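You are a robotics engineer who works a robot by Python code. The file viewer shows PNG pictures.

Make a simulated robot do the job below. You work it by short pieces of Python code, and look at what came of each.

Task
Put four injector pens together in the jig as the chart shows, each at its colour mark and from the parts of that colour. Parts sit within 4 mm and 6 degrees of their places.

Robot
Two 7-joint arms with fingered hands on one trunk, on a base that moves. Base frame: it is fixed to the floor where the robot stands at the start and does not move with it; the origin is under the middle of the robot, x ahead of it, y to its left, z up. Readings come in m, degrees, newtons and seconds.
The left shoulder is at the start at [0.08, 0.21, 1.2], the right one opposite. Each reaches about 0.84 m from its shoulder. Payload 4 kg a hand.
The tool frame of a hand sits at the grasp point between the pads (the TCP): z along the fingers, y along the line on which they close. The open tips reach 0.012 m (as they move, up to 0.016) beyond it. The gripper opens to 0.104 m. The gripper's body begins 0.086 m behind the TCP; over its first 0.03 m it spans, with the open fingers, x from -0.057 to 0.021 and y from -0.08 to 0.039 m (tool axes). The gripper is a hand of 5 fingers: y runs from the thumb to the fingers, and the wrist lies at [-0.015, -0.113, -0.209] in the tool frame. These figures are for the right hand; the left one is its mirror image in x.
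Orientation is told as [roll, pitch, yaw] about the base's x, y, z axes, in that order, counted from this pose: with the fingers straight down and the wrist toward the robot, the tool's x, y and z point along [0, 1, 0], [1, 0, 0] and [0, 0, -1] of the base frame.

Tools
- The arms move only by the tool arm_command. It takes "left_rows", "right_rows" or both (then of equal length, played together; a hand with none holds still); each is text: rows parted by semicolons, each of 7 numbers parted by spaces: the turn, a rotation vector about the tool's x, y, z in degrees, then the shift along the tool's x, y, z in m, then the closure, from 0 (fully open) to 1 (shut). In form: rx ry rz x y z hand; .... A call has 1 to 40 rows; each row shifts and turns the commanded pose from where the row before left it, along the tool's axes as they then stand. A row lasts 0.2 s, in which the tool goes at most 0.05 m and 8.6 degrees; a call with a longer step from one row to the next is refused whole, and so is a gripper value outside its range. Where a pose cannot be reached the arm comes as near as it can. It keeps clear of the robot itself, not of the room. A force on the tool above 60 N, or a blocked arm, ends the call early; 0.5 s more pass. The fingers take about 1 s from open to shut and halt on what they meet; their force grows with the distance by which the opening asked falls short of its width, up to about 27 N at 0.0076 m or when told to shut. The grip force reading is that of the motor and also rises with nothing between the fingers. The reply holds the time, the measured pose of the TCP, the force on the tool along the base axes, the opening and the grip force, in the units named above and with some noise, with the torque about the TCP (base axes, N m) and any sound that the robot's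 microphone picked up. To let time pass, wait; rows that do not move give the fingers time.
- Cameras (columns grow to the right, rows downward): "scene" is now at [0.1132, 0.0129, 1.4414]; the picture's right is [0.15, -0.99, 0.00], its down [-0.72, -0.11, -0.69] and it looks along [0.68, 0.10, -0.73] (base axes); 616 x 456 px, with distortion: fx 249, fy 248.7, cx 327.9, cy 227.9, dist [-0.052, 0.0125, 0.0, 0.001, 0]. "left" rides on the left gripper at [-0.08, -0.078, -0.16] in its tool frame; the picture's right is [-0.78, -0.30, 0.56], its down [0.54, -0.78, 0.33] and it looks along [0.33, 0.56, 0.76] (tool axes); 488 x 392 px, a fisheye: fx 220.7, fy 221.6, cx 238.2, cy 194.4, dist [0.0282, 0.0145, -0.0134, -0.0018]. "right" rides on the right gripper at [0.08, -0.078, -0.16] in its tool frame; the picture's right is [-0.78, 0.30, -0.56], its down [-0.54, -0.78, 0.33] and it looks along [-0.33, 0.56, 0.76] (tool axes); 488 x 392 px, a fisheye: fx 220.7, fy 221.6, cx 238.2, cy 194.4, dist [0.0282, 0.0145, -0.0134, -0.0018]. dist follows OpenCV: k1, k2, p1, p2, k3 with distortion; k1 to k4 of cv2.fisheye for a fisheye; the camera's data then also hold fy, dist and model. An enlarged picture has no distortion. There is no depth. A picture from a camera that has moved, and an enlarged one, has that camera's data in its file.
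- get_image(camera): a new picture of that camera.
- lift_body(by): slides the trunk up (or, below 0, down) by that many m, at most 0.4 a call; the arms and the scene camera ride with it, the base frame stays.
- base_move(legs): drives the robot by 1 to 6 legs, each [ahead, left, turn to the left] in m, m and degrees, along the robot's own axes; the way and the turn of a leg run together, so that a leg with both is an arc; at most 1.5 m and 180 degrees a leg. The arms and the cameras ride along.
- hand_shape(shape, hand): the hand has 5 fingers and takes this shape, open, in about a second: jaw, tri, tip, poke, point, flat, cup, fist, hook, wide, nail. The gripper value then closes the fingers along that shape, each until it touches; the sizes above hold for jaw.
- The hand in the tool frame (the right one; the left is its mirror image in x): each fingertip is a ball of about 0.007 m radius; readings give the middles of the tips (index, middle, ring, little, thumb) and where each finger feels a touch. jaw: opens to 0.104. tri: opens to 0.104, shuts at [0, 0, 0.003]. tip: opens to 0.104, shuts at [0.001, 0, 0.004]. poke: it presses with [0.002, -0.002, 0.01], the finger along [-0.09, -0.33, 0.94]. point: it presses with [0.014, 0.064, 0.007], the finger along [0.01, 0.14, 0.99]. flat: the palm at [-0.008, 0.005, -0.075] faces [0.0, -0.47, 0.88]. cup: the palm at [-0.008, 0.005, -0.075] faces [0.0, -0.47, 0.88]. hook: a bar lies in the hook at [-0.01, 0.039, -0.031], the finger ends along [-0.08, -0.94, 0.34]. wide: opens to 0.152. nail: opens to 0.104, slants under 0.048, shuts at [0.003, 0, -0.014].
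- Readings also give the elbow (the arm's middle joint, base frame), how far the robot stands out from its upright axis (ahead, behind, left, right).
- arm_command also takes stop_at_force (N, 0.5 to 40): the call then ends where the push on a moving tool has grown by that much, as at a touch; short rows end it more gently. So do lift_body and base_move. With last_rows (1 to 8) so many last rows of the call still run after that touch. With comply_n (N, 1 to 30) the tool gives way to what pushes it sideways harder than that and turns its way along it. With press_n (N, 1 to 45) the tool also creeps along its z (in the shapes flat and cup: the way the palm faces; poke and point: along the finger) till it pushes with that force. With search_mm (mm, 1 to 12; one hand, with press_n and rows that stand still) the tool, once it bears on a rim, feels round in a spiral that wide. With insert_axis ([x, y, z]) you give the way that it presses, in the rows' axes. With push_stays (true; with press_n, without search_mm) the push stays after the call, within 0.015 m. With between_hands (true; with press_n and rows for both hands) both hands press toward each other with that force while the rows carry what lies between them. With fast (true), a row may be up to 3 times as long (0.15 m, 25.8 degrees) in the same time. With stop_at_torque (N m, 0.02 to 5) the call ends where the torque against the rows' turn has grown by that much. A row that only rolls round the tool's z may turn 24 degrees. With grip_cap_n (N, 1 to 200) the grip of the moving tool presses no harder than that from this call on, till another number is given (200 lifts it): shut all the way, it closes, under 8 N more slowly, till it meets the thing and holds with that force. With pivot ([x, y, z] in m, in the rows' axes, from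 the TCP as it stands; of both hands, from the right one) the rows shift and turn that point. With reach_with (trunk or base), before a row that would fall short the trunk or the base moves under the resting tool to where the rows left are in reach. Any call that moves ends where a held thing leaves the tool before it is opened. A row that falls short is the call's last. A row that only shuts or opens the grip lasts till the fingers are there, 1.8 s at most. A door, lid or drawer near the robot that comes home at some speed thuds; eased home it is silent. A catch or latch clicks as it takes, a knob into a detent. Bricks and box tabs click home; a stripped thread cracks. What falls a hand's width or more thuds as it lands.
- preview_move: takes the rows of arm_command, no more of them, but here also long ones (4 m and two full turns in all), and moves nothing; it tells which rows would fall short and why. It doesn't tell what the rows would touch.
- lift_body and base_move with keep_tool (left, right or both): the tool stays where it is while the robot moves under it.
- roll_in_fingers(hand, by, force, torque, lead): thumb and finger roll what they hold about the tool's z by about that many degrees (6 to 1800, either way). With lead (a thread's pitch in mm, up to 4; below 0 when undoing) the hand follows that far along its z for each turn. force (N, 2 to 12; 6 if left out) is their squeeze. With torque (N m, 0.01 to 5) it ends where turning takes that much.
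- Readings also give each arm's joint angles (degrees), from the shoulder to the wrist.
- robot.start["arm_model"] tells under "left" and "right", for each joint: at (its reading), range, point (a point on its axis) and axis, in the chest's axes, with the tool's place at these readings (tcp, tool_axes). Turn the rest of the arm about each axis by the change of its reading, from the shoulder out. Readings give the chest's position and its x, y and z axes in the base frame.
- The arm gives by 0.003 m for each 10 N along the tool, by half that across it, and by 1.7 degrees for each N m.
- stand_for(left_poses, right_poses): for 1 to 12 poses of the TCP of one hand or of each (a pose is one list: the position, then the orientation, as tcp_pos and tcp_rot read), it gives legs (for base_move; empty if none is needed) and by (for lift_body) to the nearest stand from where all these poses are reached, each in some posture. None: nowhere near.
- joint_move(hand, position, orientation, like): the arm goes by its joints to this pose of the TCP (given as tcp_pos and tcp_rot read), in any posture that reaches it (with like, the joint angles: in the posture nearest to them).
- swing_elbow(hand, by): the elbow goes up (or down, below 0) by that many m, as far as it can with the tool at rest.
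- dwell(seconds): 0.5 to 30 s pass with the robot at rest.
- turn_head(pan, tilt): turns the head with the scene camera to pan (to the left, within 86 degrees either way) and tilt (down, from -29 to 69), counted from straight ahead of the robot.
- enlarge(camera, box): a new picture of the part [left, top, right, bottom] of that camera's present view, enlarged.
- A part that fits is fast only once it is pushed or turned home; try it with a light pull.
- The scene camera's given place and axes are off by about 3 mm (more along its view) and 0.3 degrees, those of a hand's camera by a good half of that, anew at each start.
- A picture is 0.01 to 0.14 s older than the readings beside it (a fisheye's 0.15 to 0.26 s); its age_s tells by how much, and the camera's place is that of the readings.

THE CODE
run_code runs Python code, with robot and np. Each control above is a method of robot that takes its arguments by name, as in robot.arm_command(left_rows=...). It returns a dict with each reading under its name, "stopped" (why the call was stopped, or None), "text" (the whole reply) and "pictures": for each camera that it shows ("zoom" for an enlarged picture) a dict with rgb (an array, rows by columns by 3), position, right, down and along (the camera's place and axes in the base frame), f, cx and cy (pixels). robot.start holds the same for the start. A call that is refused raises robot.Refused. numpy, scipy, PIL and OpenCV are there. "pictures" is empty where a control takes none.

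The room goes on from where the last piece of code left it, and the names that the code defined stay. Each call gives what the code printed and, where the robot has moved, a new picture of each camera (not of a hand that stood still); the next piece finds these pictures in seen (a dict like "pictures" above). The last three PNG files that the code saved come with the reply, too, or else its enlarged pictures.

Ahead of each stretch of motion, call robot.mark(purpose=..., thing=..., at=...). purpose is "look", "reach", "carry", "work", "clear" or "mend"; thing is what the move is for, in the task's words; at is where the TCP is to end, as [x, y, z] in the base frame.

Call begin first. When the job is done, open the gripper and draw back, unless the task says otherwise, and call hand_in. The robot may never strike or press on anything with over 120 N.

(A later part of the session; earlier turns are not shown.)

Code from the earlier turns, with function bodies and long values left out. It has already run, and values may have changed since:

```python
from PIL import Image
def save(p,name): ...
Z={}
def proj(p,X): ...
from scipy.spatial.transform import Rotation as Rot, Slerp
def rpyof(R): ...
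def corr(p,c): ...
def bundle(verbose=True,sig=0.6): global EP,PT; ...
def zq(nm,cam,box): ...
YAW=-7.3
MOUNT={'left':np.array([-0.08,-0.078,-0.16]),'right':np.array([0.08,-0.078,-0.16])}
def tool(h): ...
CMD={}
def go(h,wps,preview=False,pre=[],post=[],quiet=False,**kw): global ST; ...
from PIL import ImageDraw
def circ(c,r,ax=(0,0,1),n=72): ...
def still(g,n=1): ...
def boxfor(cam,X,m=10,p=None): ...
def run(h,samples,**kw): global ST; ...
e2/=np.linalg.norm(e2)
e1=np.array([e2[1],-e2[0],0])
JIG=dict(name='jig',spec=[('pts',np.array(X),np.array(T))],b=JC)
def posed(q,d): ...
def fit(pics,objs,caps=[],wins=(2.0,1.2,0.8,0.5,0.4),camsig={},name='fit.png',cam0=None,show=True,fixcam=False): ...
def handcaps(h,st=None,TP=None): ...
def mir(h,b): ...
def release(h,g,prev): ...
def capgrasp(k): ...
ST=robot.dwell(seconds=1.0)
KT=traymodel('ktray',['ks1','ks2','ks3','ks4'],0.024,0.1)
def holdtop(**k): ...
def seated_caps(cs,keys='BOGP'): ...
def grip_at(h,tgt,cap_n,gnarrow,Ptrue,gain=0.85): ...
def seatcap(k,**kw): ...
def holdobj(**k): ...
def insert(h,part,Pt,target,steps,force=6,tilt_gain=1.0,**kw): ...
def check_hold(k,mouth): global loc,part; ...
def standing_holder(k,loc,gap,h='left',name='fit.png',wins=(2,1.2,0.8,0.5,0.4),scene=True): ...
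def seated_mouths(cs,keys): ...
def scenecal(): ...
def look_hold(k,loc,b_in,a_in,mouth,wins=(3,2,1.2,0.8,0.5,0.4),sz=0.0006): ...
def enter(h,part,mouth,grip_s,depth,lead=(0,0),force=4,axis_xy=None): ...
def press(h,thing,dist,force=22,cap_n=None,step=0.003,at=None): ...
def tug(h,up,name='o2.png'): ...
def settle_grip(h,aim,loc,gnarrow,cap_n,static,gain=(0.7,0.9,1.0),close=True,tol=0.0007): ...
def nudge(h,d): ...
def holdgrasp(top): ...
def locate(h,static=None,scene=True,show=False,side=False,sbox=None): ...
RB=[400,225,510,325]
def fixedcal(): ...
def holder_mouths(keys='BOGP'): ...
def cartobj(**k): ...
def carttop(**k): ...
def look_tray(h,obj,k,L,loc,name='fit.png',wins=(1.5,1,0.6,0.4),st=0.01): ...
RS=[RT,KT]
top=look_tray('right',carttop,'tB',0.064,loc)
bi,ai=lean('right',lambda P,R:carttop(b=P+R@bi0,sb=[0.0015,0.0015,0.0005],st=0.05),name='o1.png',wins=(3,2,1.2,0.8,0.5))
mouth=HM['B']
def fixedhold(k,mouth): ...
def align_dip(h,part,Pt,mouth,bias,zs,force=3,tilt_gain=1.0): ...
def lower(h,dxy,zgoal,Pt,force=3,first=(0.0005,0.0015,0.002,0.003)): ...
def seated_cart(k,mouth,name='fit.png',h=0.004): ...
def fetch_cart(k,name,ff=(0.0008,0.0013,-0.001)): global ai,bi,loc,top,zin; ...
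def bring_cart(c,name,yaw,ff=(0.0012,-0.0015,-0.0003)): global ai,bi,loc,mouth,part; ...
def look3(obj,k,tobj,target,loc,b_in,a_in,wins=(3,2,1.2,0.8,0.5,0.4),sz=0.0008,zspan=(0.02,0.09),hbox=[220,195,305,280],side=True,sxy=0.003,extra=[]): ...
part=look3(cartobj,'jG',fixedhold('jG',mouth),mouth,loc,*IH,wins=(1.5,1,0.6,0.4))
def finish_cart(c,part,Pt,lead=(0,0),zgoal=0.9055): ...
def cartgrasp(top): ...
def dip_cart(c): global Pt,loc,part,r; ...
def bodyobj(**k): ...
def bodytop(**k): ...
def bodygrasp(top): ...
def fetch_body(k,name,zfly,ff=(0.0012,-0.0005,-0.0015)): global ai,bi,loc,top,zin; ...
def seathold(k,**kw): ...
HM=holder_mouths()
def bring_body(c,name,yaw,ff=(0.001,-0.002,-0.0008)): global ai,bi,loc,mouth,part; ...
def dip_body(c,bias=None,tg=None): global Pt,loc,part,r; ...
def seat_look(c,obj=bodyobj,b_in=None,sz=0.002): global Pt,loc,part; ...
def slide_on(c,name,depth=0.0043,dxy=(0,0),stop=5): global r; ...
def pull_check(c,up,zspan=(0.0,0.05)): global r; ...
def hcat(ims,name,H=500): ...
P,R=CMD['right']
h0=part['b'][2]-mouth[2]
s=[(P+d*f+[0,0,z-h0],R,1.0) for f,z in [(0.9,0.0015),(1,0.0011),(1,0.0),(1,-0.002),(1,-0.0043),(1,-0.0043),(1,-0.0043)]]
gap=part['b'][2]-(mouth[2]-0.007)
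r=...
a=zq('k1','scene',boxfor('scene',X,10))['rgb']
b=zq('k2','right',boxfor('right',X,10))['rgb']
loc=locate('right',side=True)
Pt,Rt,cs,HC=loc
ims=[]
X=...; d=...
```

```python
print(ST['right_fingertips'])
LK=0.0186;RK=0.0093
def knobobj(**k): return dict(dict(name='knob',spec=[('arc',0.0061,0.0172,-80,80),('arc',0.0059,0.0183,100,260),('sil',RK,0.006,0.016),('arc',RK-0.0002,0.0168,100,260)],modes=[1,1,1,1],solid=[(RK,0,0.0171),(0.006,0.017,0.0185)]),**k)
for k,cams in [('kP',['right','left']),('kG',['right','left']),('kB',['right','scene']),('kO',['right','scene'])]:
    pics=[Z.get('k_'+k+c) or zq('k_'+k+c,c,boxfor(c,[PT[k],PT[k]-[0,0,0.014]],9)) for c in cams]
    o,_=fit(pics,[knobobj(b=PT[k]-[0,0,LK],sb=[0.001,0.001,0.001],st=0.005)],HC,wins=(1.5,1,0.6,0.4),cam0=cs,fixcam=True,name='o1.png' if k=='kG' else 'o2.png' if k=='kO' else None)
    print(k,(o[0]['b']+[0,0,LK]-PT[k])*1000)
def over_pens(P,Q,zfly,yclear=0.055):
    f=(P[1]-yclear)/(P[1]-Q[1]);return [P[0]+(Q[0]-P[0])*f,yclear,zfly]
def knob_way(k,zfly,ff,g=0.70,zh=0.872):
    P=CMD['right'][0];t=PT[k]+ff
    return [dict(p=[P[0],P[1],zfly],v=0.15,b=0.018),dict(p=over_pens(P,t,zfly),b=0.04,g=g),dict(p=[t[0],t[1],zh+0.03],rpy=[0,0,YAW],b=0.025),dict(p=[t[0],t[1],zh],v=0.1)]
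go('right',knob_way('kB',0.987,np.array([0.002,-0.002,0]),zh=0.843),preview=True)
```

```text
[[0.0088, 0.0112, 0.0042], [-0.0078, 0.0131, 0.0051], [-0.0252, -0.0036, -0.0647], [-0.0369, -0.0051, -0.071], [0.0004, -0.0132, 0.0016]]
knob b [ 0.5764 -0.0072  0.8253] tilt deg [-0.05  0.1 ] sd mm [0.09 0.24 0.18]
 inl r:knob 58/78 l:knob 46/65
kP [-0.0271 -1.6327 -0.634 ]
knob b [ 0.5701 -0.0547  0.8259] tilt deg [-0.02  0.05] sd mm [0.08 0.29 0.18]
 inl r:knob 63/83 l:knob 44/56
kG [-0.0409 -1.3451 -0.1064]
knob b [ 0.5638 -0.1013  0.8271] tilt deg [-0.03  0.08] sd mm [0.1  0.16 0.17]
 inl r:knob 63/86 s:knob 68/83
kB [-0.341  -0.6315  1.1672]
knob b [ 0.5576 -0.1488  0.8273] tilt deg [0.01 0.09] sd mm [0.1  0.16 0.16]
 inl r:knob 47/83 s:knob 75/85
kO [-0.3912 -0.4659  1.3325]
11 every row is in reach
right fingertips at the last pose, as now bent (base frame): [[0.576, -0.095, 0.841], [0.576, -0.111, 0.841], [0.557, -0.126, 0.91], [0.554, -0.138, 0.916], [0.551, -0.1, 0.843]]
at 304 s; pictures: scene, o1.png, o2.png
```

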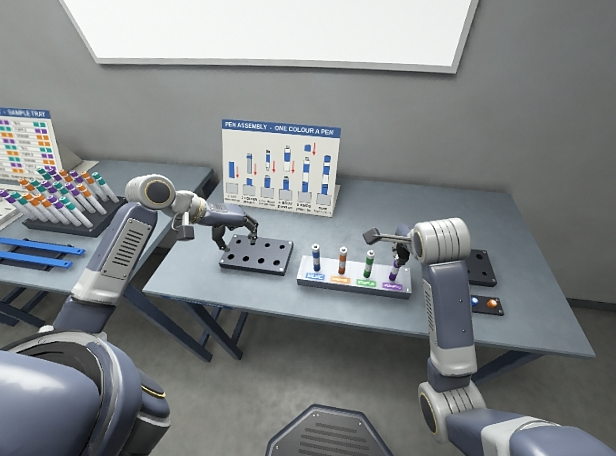

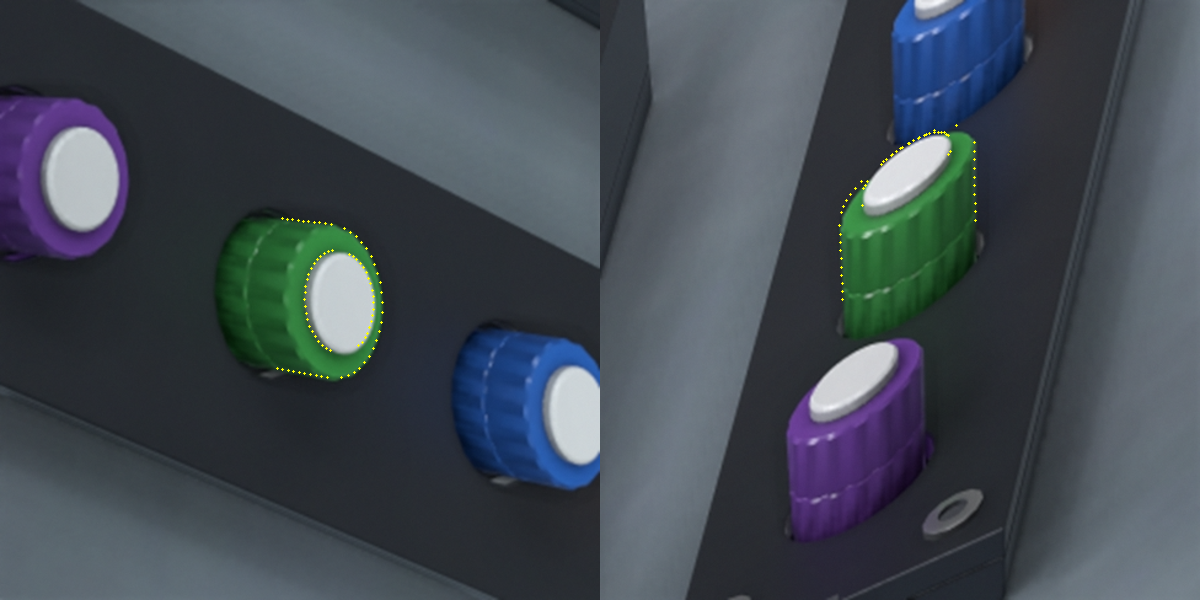

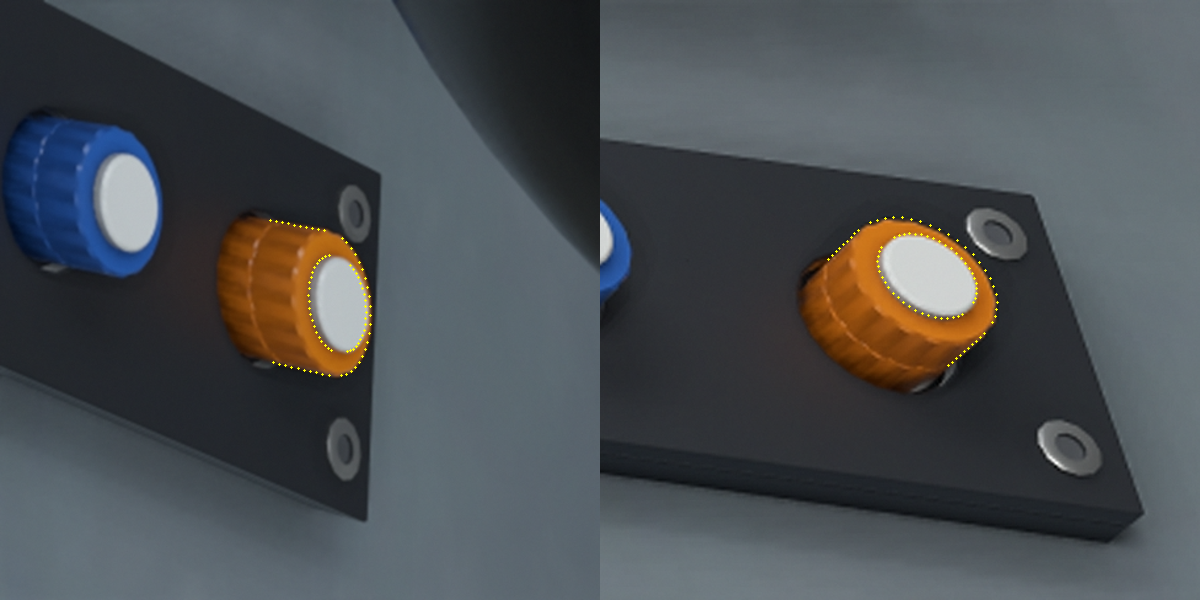

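```python
def knobgrasp(top): return np.array([top[0],top[1],0.8432])-e1*0.0003
def to_knob(k,name,zfly,ff=(0.0016,-0.0022,0)):
    global loc,top
    robot.mark(purpose='reach',thing=name,at=[float(x) for x in knobgrasp(PT[k])])
    go('right',knob_way(k,zfly,np.array(ff)+[0,-0.0007,0],zh=0.868),post=still(0.70,3))
    loc=locate('right',static=RS,sbox=RB)
    top=look_tray('right',knobobj,k,LK,loc,wins=(2,1.5,1,0.6,0.4));print('hand minus aim',(loc[0]-knobgrasp(top))*1000)
release('right',0.70,'purple body')
to_knob('kB','blue knob',0.987)
print(ST['right_joint angles'],ST['right_elbow'])
```

```text
t 305.6 tcp_pos=[0.6206, 0.1119, 0.9498] tcp_rot=[0.3, -1.1, -7.3] contact_force=[0.1, -0.9, -0.2] width=0.0311 gripper_force=0.0
    right_mean force: [0.22, 0.29, 0.04]
t 308.3 tcp_pos=[0.5613, -0.1032, 0.8698] tcp_rot=[0.2, 0.2, -7.3] contact_force=[0.9, 0.1, 1.0] width=0.0312 gripper_force=0.3
    right_mean force: [0.05, -0.05, 0.0]
t 308.3 true [ 0.5649 -0.1021  0.8647] true-cmd mm [-0.88  1.42 -3.31] rep-cmd [-3.5  1.8  1.5] rpy [ 0.17  0.03 -7.25]
knob b [ 0.5644 -0.1015  0.8261] tilt deg [-0.02 -0.02] sd mm [0.27 0.31 0.44]
 inl r:knob 12/18 s:knob 64/74
top minus map mm [ 0.2625 -0.8519  0.1894]
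hand minus aim [ 0.7539 -0.6673 21.4931]
[16.6, 13.6, 11.1, 108.2, 14.1, -88.2, -24.4] [0.2472, 0.042, 0.9051]
at 308 s; pictures: scene, right, fit.png
```

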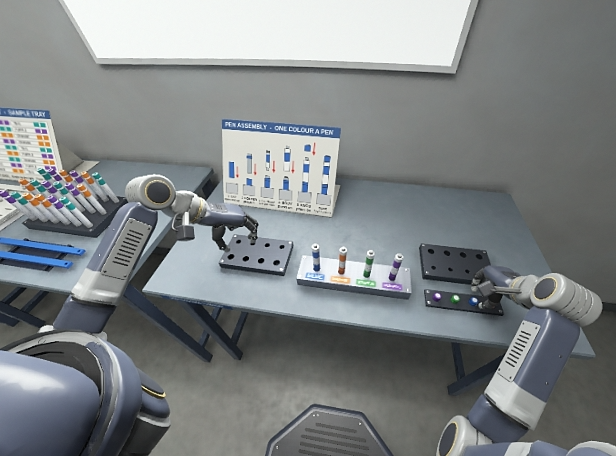

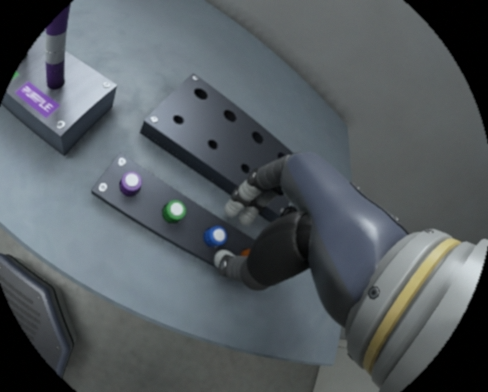

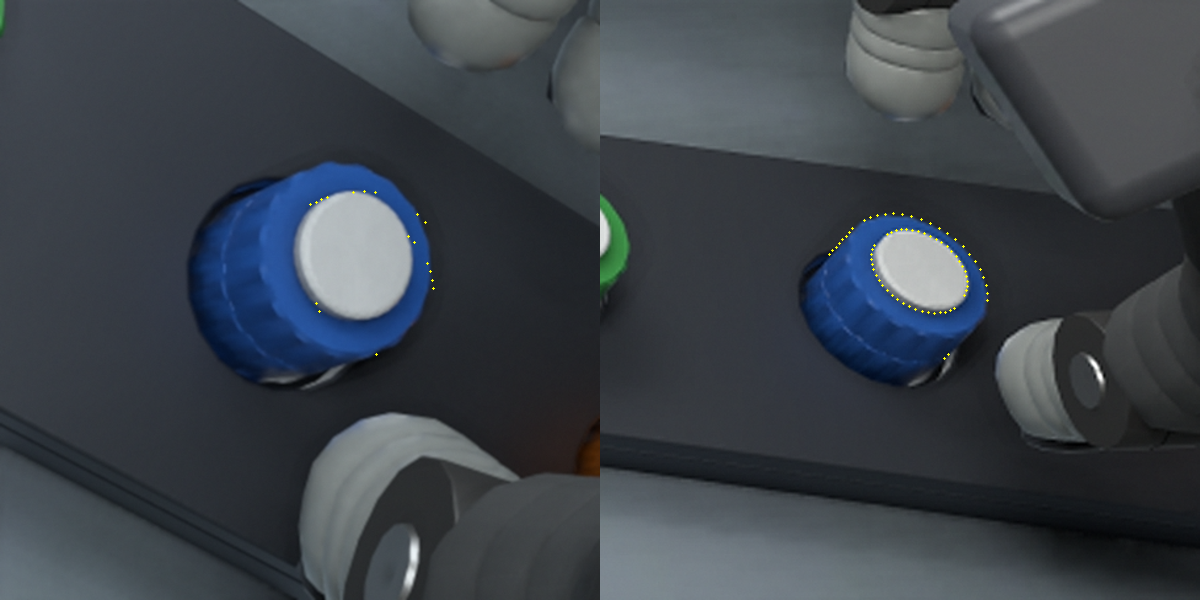

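```python
def locate_k(k,show=False,name=None,wins=(4,3,2,1.2,0.8,0.5),knobs=None):
    h='right';P,R=tool(h);HC=handcaps(h,TP=(P,R));pl=robot.get_image(camera=h)['pictures'][h]
    ks=[kk for kk in KLEFT if knobs is None or kk in knobs]
    pics=[zq('w0',h,boxfor(h,[PT['kP']+e2*0.03+e1*0.03,PT['kP']+e2*0.03-e1*0.03,PT[k]-e2*0.0-e1*0.03,PT[k]+e1*0.03],14,pl)),zq('w1',h,boxfor(h,[PT['bG']+[0,0,-0.04]+e2*0.035+e1*0.03,PT['bG']+[0,0,-0.06]+e2*0.035-e1*0.10,PT['bO']+[0,0,-0.04]+e1*0.03,PT['bO']+[0,0,-0.06]-e1*0.1],10,pl)),
          zq('w3',h,mir(h,[290,220,430,360])),zq('w2','scene',RB)]
    objs=RS+[knobobj(b=KTOP[kk]-[0,0,LK],sb=[0.0004,0.0004,0.0002],st=0.003,name=kk) for kk in ks]
    o,cs=fit(pics,objs,HC,wins=wins,name=name,show=show,camsig={'right':0.0025})
    Rr=Rot.from_rotvec(cs[h][3:]).as_matrix();Rt=Rr@R;Pt=pics[0]['position']+cs[h][:3]-Rt@MOUNT[h]
    print('t',ST['clock'],'true',Pt,'true-cmd mm',((Pt-CMD[h][0])*1000).round(2),'rep-cmd',((P-CMD[h][0])*1000).round(1),'rpy',rpyof(Rt).round(2))
    return Pt,Rt,cs,handcaps(h,TP=(Pt,Rt))
KLEFT=['kP','kG','kB','kO'];KTOP={k:PT[k]+[0,-0.0009,0.0003] for k in KLEFT}
loc=locate_k('kB',show=True,name='o1.png')
top=look_tray('right',knobobj,'kB',LK,loc,wins=(2,1.5,1,0.6,0.4));print('hand minus aim',(loc[0]-knobgrasp(top))*1000)
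loc2=locate_k('kB')
```

```text
kP b [ 0.5765 -0.0057  0.8265] tilt deg [-0.01  0.01] sd mm [0.11 0.08 0.16]
kG b [ 0.5705 -0.0536  0.8264] tilt deg [-0.02  0.04] sd mm [0.12 0.12 0.18]
kB b [ 0.5646 -0.1015  0.8263] tilt deg [-0.01  0.02] sd mm [0.12 0.15 0.19]
kO b [ 0.5579 -0.1492  0.8262] tilt deg [-0. -0.] sd mm [0.27 0.35 0.2 ]
cam {'right': [-1.5, -1.5, 0.8, 1.8, 1.2, 0.4], 'scene': [-0.3, -0.3, 0.0, -0.1, -0.0, 0.3]} inl r:rtray 46/49 r:ktray 90/94 r:kP 73/86 r:kG 39/86 r:kB 37/79 r:rtray 117/131 r:ktray 37/40 r:kP 74/86 r:kG 33/45 r:ktray 18/18 r:kG 6/27 s:rtray 173/192 s:ktray 124/129 s:kP 56/86 s:kG 58/86 s:kB 55/86 s:kO 5/5
t 308.3 true [ 0.5606 -0.103   0.87  ] true-cmd mm [-5.16  0.55  2.03] rep-cmd [-3.5  1.8  1.5] rpy [ 0.24  0.09 -7.23]
knob b [ 0.5645 -0.1017  0.826 ] tilt deg [-0.1  -0.06] sd mm [0.24 0.27 0.4 ]
 inl r:knob 55/71 s:knob 75/84
top minus map mm [ 0.2511 -1.0609  0.0957]
hand minus aim [-3.5101 -1.3311 26.8336]
t 308.3 true [ 0.5606 -0.103   0.87  ] true-cmd mm [-5.16  0.54  2.05] rep-cmd [-3.5  1.8  1.5] rpy [ 0.24  0.1  -7.23]
at 308 s; pictures: fit.png
```

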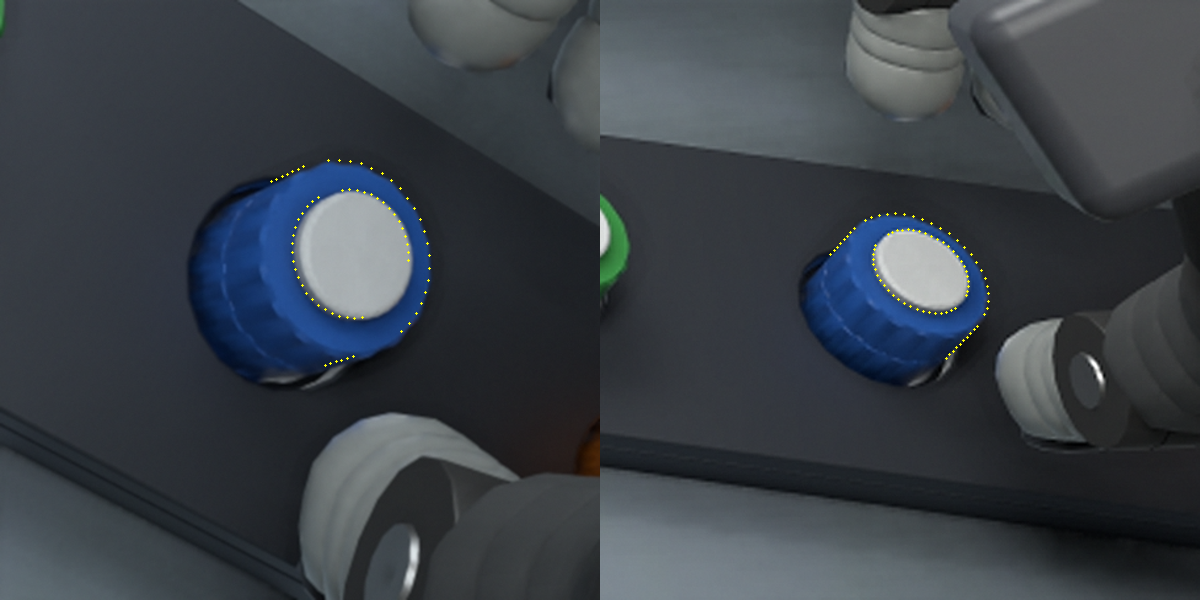

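```python
RK=0.0092
def knobobj(**k): return dict(dict(name='knob',spec=[('arc',0.006,0.0172,-80,80),('arc',0.0058,0.0187,100,260),('sil',RK,0.006,0.016),('arc',RK-0.0002,0.0167,100,260)],modes=[1,1,1,1],solid=[(RK,0,0.017),(0.006,0.017,0.0186)]),**k)
top=look_tray('right',knobobj,'kB',LK,loc,wins=(2,1.5,1,0.6,0.4),name='o1.png')
def penobj(**k):
    o=bodyobj(**k);o['spec']=o['spec']+[('sil',0.0049,0.070,0.075)];o['modes']=o['modes']+[0];return o
def pens(cl='BOGP',name='fit.png'):
    pics=[zq('p0','scene',[292,235,416,315]),zq('p1','left',[275,2,350,150])]
    o,cs=fit(pics,[JIG],loc[3],wins=(2.5,1.5,0.8,0.5),name=None,show=False);out={};ims=[]
    for c in cl:
        X=[PT['j'+c]+[0,0,0.025],PT['j'+c]+[0,0,0.108]]
        pp=[zq('m2','scene',boxfor('scene',X,8)),zq('m3','left',boxfor('left',X,8))]
        o,_=fit(pp,[penobj(b=np.array([PT['j'+c][0],PT['j'+c][1],HM[c][2]-0.007]),sb=[0.001,0.001,0.0005],st=0.02)],loc[3],wins=(2.5,1.5,1,0.6,0.4),cam0=cs,fixcam=True,name='tmp.png')
        out[c]=o[0];print(c,'stub top',o[0]['b']+0.076*o[0]['a'],'minus hole axis mm',((o[0]['b']+0.076*o[0]['a']-PT['j'+c])*1000)[:2].round(2));im=np.asarray(Image.open('tmp.png'));ims+= [im[:,150:450],im[:,750:1050]]
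    hcat(ims,name,H=480);return out
PEN=pens()
```

```text
knob b [ 0.5645 -0.1017  0.826 ] tilt deg [-0.29  0.05] sd mm [0.23 0.27 0.39]
 inl r:knob 48/68 s:knob 73/84
top minus map mm [ 0.2447 -1.0072  0.1246]
body b [0.6486 0.3203 0.8866] tilt deg [-0.01  0.15] sd mm [0.09 0.08 0.08]
 inl s:body 196/212 l:body 170/218
B stub top [0.6486 0.3205 0.9626] minus hole axis mm [ 0.14 -0.22]
body b [0.6397 0.2502 0.8867] tilt deg [ 0.03 -0.31] sd mm [0.1  0.08 0.07]
 inl s:body 200/212 l:body 133/218
O stub top [0.6397 0.2498 0.9627] minus hole axis mm [ 0.12 -1.51]
body b [0.6309 0.1812 0.8867] tilt deg [-0.09  0.32] sd mm [0.09 0.09 0.07]
 inl s:body 176/193 l:body 118/195
G stub top [0.6308 0.1816 0.9627] minus hole axis mm [ 0.11 -0.28]
body b [0.6218 0.1121 0.8865] tilt deg [-0.16  0.28] sd mm [0.08 0.09 0.06]
 inl s:body 182/212 l:body 97/141
P stub top [0.6216 0.1124 0.9625] minus hole axis mm [-0.24 -0.01]
at 308 s; pictures: o1.png, tmp.png, fit.png
```

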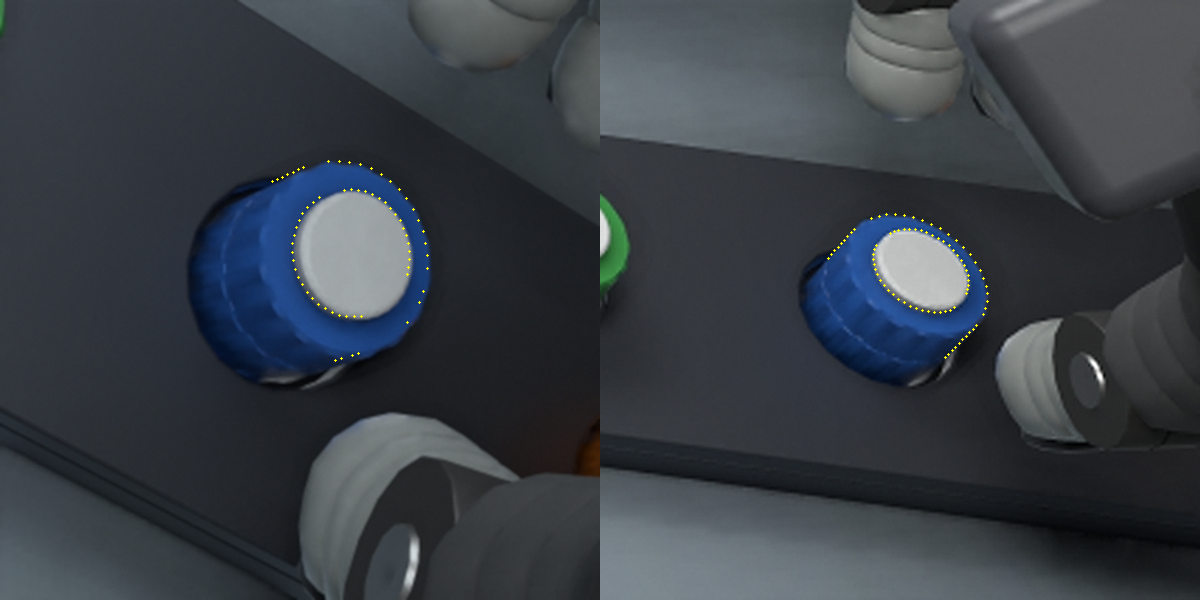

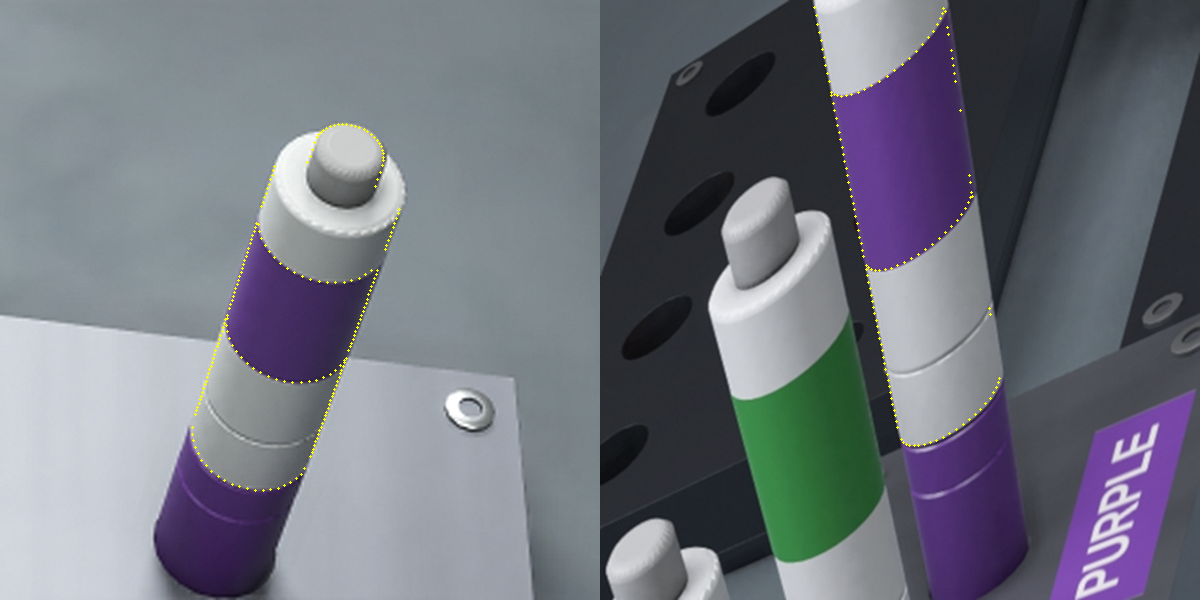

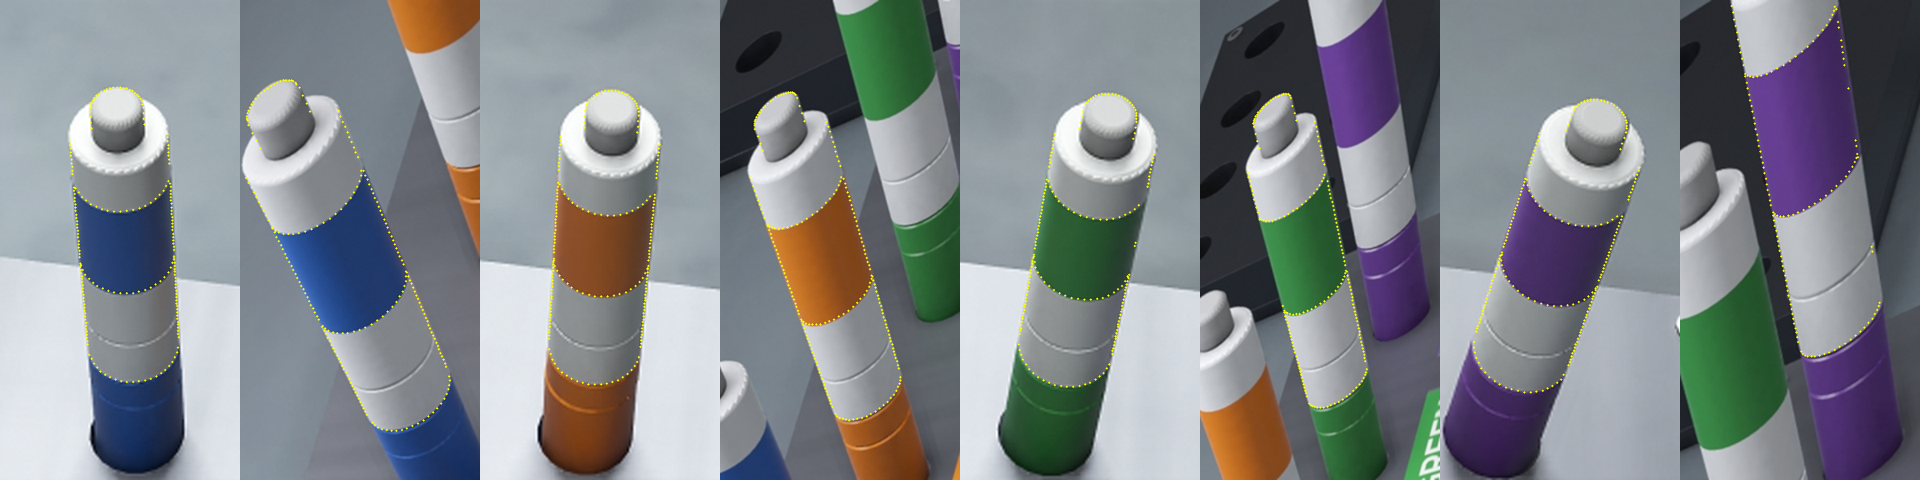

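```python
def knob_down(k,gain=(0.55,0.7,1.0),up=0.0005):
    global loc
    d=knobgrasp(top)+[0,0,up]-loc[0];t=CMD['right'][0]+d*np.array(gain)
    go('right',[dict(p=t,v=0.06,g=0.79)],post=still(0.79,3))
    loc=locate_k(k,knobs=[kk for kk in KLEFT if kk!=k]);d=knobgrasp(top)-loc[0];print('left to go mm',(d*1000).round(2))
    save(zq('g','right',mir('right',[215,190,315,290])),'o1.png');return d
d=knob_down('kB')
```

```text
t 309.6 tcp_pos=[0.5653, -0.1018, 0.8444] tcp_rot=[0.2, 0.2, -7.3] contact_force=[0.1, -0.4, -0.8] width=0.0205 gripper_force=0.0
    right_mean force: [-0.01, -0.29, 0.22]
t 309.6 true [ 0.5642 -0.1018  0.845 ] true-cmd mm [-3.45  0.74  3.38] rep-cmd [-1.8  1.7  2.4] rpy [ 0.22  0.11 -7.23]
left to go mm [-0.13  0.22 -1.85]
at 310 s; pictures: scene, right, o1.png
```

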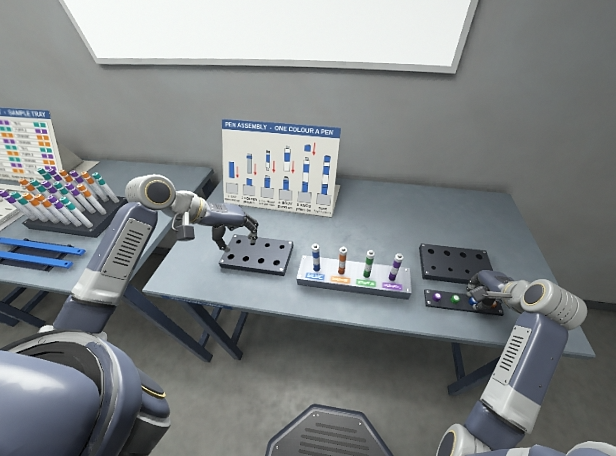

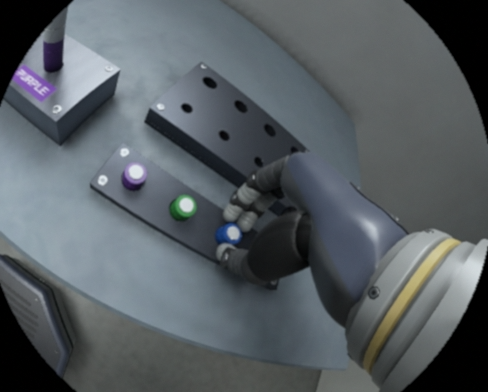

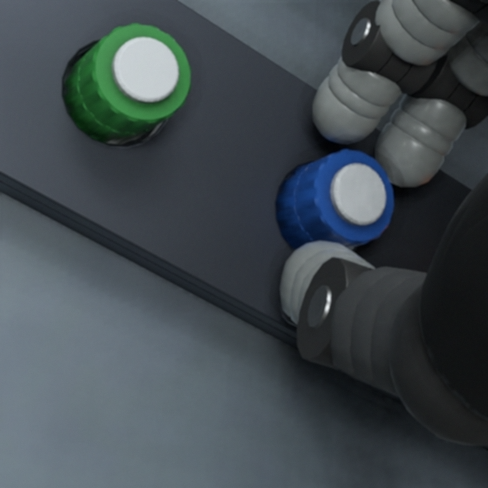

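```python
def knob_close(k,d,gz=0.95,tol=0.0007):
    global loc,bi,ai,r
    dd=np.where(np.abs(d)>tol,d*0.7,0);dd[2]=d[2]*gz if d[2]<-0.0004 else 0
    P,R=CMD['right'];s=[(P+dd,R,0.79)]*2 if dd.any() else []
    r=run('right',s+[(P+dd,R,1.0)]*3,grip_cap_n=12)
    print('tips',np.array(ST['right_fingertips'])[[0,1,4]].tolist())
    loc=locate_k(k,knobs=[kk for kk in KLEFT if kk!=k]);Pt,Rt,cs,HC=loc
    p=zq('g1','right',mir('right',[215,195,295,275]))
    o,_=fit([p],[knobobj(b=top-[0,0,LK],sb=[0.002,0.002,0.0002],st=0.01)],HC,wins=(2,1.5,1,0.6,0.4),cam0=cs,fixcam=True,name='o1.png')
    bi=Rt.T@(o[0]['b']-Pt);ai=Rt.T@o[0]['a'];print('bottom in tool',bi,'axis',np.degrees(ai[:2]));KLEFT.remove(k)
knob_close('kB',d)
```

```text
t 311.4 tcp_pos=[0.566, -0.102, 0.8419] tcp_rot=[0.2, 0.1, -7.3] contact_force=[0.2, 0.7, -0.6] width=0.0111 gripper_force=12.3
    right_mean force: [0.0, -0.04, 1.05]
    right_touch: [[0.0061, 0.0074, 0.0043], [-0.0061, 0.007, 0.0036], -, -, [-0.0001, -0.0089, 0.0024]]
tips [[0.0088, 0.0113, 0.0038], [-0.0097, 0.0113, 0.0028], [-0.0005, -0.0138, 0.0029]]
t 311.4 true [ 0.565  -0.1015  0.843 ] true-cmd mm [-2.64  1.08  3.1 ] rep-cmd [-1.7  2.8  1.3] rpy [ 0.2   0.09 -7.25]
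knob b [ 0.5658 -0.1028  0.8261] tilt deg [0.07 0.05] sd mm [0.22 0.23 0.2 ]
 inl r:knob 49/64
bottom in tool [-0.0012  0.0009  0.017 ] axis [ 0.2638 -0.0278]
at 311 s; pictures: scene, right, o1.png
```

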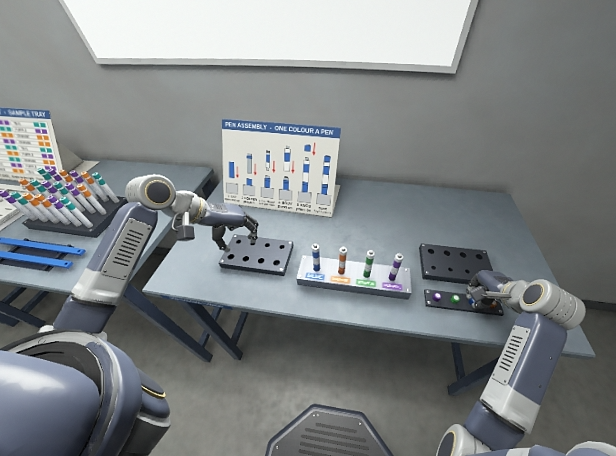

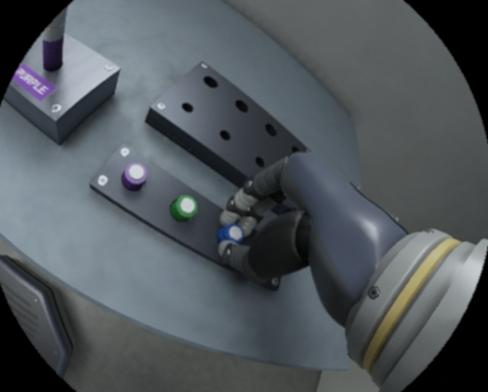

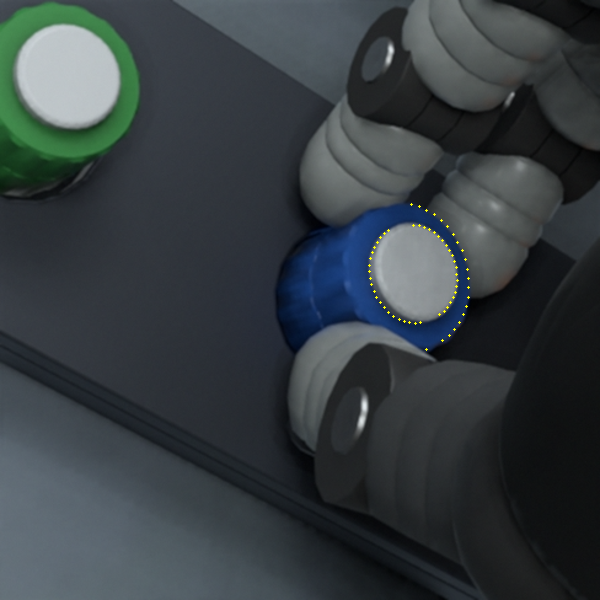

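```python
k='kB'
a=zq('a','scene',boxfor('scene',[PT[k],PT[k]-[0,0,0.014]],12))['rgb'];b=zq('b','left',boxfor('left',[PT[k],PT[k]-[0,0,0.014]],10))['rgb']
hcat([a,b],'o2.png')
Pt,Rt,cs,HC=loc
o,_=fit([Z['g1']],[knobobj(b=top-[0,0,LK],sb=[0.001,0.001,0.001],st=0.15)],HC,wins=(2,1.5,1,0.6,0.4),cam0=cs,fixcam=True,name='o1.png')
```

```text
knob b [ 0.5648 -0.1023  0.8271] tilt deg [1.97 0.92] sd mm [0.58 0.65 0.75]
 inl r:knob 53/64
at 311 s; pictures: o2.png, o1.png
```

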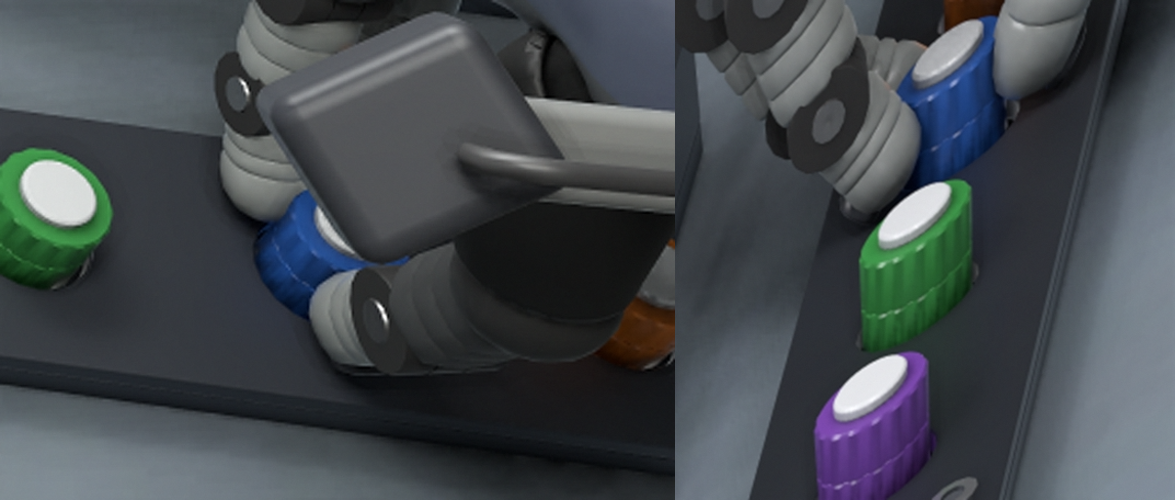

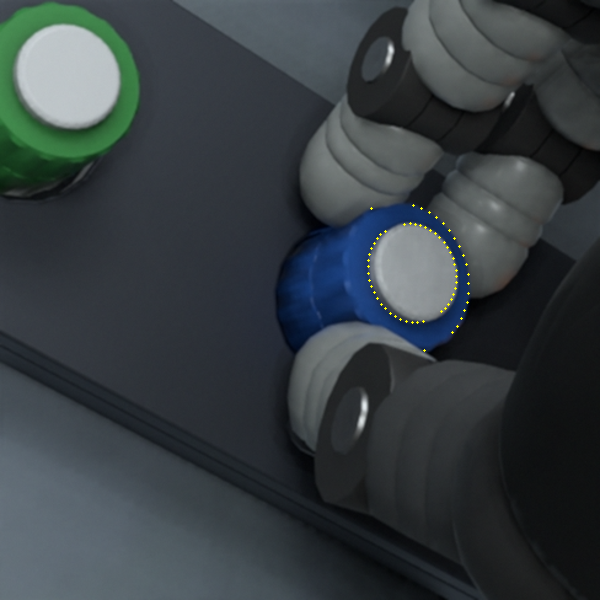

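```python
def knobheld(**k):
    o=knobobj(**k);o['spec']=o['spec'][:2]+[('sil',RK,0.002,0.016),o['spec'][3]];return o
def knob_lean(k,anchor,t0=(0,0),name='o1.png',kn=None):
    global bi,ai
    Pt,Rt,cs,HC=loc
    pics=[zq('g1','right',mir('right',[215,195,295,275]))]
    X=[PT[k],PT[k]-[0,0,0.014]]+([PT[anchor]-[0,0,0.014]] if anchor else [])
    pics.append(zq('b','left',boxfor('left',X,6)))
    objs=[knobheld(b=top-[0,0,LK],sb=[0.001,0.001,0.001],st=0.15,t0=np.array(t0))]+([knobobj(b=KTOP[anchor]-[0,0,LK],sb=None,name='anchor')] if anchor else [])
    o,c2=fit(pics,objs,HC,wins=(2.5,1.5,1,0.6,0.4),cam0=dict(cs,left=CSL),camsig={'right':0.0002,'left':0.0015},name=name)
    bi=Rt.T@(o[0]['b']-Pt);ai=Rt.T@o[0]['a'];print('bottom in tool',bi,'axis',np.degrees(ai[:2]));return o[0]
CSL=fixedcal()['left']
o=knob_lean('kB','kG',t0=(0.08,0))
```

```text
cam {'left': [-0.6, 0.0, -0.7, -0.3, -0.3, 0.8], 'scene': [-0.8, -0.2, 0.5, -0.2, -0.1, 0.2]} inl s:jig 244/359 l:jig 181/211 l:jig 140/159
knob b [ 0.565  -0.1032  0.8261] tilt deg [1.97 1.5 ] sd mm [0.26 0.3  0.21]
cam {'left': [-0.6, -0.2, -0.6, -0.7, -0.2, 1.1], 'right': [-1.0, -2.0, 1.9, 1.1, 0.2, -0.6]} inl r:knob 39/61 r:anchor 58/76 l:knob 27/28 l:anchor 51/58
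bottom in tool [-0.0017  0.0002  0.0169] axis [1.937 1.677]
at 311 s; pictures: o1.png
```

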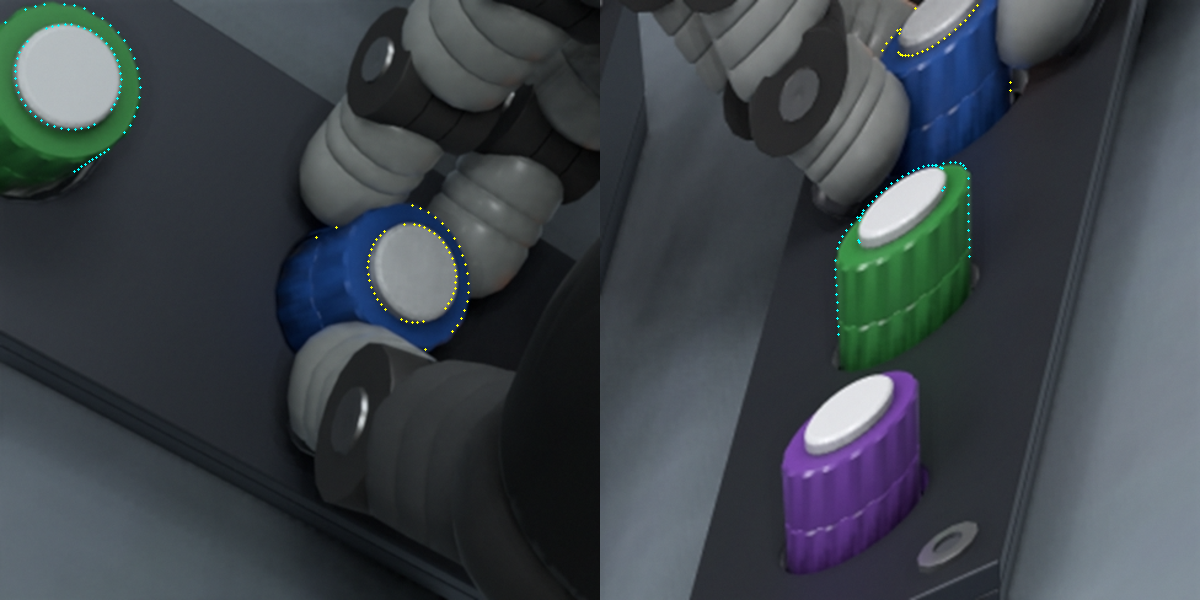

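```python
from scipy import ndimage as ndi
def flute_planes(p,cam,cs_,b,a,HC,smin=0.001,smax=0.0155,dbg=None):
    q=posed(corr(p,cam),cs_);cp=q['position'];im=np.asarray(p['rgb']).astype(float)
    e=cp-b;e-=(e@a)*a;u=e/np.linalg.norm(e);w=np.cross(a,u)
    ph,s=np.meshgrid(np.radians(np.arange(-72,72,1.0)),np.arange(smin,smax,0.0002));ph=ph.ravel();s=s.ravel();m=np.abs(s-0.009)>0.0011;ph=ph[m];s=s[m]
    X=b+s[:,None]*a+RK*(np.cos(ph)[:,None]*u+np.sin(ph)[:,None]*w)
    uv=proj(q,X);H,W=im.shape[:2];ins=(uv[:,0]>4)&(uv[:,0]<W-5)&(uv[:,1]>4)&(uv[:,1]<H-5);X=X[ins];uv=uv[ins]
    if len(X)<50: return np.zeros((0,3)),np.zeros(0)
    ppm=np.linalg.norm(proj(q,X[:1]+q['down']*1e-3)-uv[0]);sg=max(1.0,0.15*ppm)
    sm=ndi.gaussian_filter(im,(sg,sg,0));sat=(sm.max(2)-sm.min(2))/(sm.max(2)+1);ok=ndi.binary_erosion(sat>0.35,iterations=int(3*sg))
    g=np.log(im.sum(2)+10);gx=ndi.gaussian_filter(g,sg,order=(0,1));gy=ndi.gaussian_filter(g,sg,order=(1,0))
    S=lambda A:ndi.map_coordinates(A,[uv[:,1],uv[:,0]],order=1)
    k=S(ok.astype(float))>0.9;Jxx,Jxy,Jyy=[S(ndi.gaussian_filter(A,1.5*sg)) for A in (gx*gx,gx*gy,gy*gy)]
    th=0.5*np.arctan2(2*Jxy,Jxx-Jyy);coh=np.hypot(Jxx-Jyy,2*Jxy)/(Jxx+Jyy+1e-12)
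    t2=np.stack([-np.sin(th),np.cos(th)],1)
    ray=X-cp;ray/=np.linalg.norm(ray,axis=1)[:,None]
    r1=np.cross(ray,q['down']);r1/=np.linalg.norm(r1,axis=1)[:,None];r2=np.cross(ray,r1)
    J=np.stack([proj(q,X+r1*1e-4)-uv,proj(q,X+r2*1e-4)-uv],2);c=np.linalg.solve(J,t2[:,:,None])[:,:,0]
    d=c[:,:1]*r1+c[:,1:]*r2;N=np.cross(ray,d);N/=np.linalg.norm(N,axis=1)[:,None]
    k&=(coh>0.75)&(np.abs(N@a)<0.25);wt=np.sqrt(np.minimum(Jxx+Jyy,np.percentile(Jxx+Jyy,80)))*coh**4
    if dbg is not None:
        I=Image.fromarray(np.asarray(p['rgb']));dr=ImageDraw.Draw(I)
        for (x,y) in uv[k][::9]: dr.point([x,y],fill='yellow')
        dbg.append(np.asarray(I))
    return N[k],wt[k]
def flute_axis(pics,cs,b,a,HC,smin=0.001,dbg=None,prior=0.1,quiet=False):
    rows=[];
    for p in pics:
        N,wt=flute_planes(p,p['cam'],cs[p['cam']],b,a,HC,smin=smin,dbg=dbg)
        if len(N)<150: print(p['cam'],'too few',len(N));continue
        n0=N[0];N=N*np.sign(N@n0)[:,None];nm=np.average(N,0,wt);nm/=np.linalg.norm(nm)
        h=nm.copy();h[2]=0;h/=np.linalg.norm(h)
        v=-(N[:,2])/(N[:,:2]@h[:2]);o=np.argsort(v);cw=np.cumsum(wt[o]);q1,md,q3=[v[o][np.searchsorted(cw,cw[-1]*f)] for f in (0.25,0.5,0.75)]
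        if not quiet: print(p['cam'],len(N),'dir',h[:2].round(2),'lean deg %.1f (%.1f..%.1f)'%tuple(np.degrees([md,q1,q3])))
        rows.append((h[:2],md,max(q3-q1,0.02)*0.35))
    A=np.array([r[0]/r[2] for r in rows]+[[1/prior,0],[0,1/prior]]);y=np.array([r[1]/r[2] for r in rows]+[0,0]);t=np.linalg.lstsq(A,y,rcond=None)[0]
    print('lean deg',np.degrees(t).round(1));return t
Pt,Rt,cs,HC=loc;c2=dict(cs,left=CSL);dbg=[]
pl=zq('b','left',boxfor('left',[PT['kB'],PT['kG']-[0,0,0.014]],8));pr=zq('g1','right',mir('right',[215,185,315,285]))
t=flute_axis([pl,pr],c2,o['b'],o['a'],HC,smin=0.005,dbg=dbg)
t2=flute_axis([pl,pr],c2,KTOP['kG']-[0,0,LK],np.array([0,0,1.]),HC,smin=0.005,dbg=dbg)
hcat(dbg,'o1.png')
```

```text
left 1880 dir [1.   0.02] lean deg -0.5 (-5.8..5.4)
right 1356 dir [0.65 0.76] lean deg 8.0 (1.2..10.7)
lean deg [1.3 5.9]
left 2768 dir [1.   0.02] lean deg -1.4 (-8.2..3.4)
right 1529 dir [0.51 0.86] lean deg 0.6 (-12.6..9.5)
lean deg [-0.8  0.3]
at 311 s; pictures: o1.png
```

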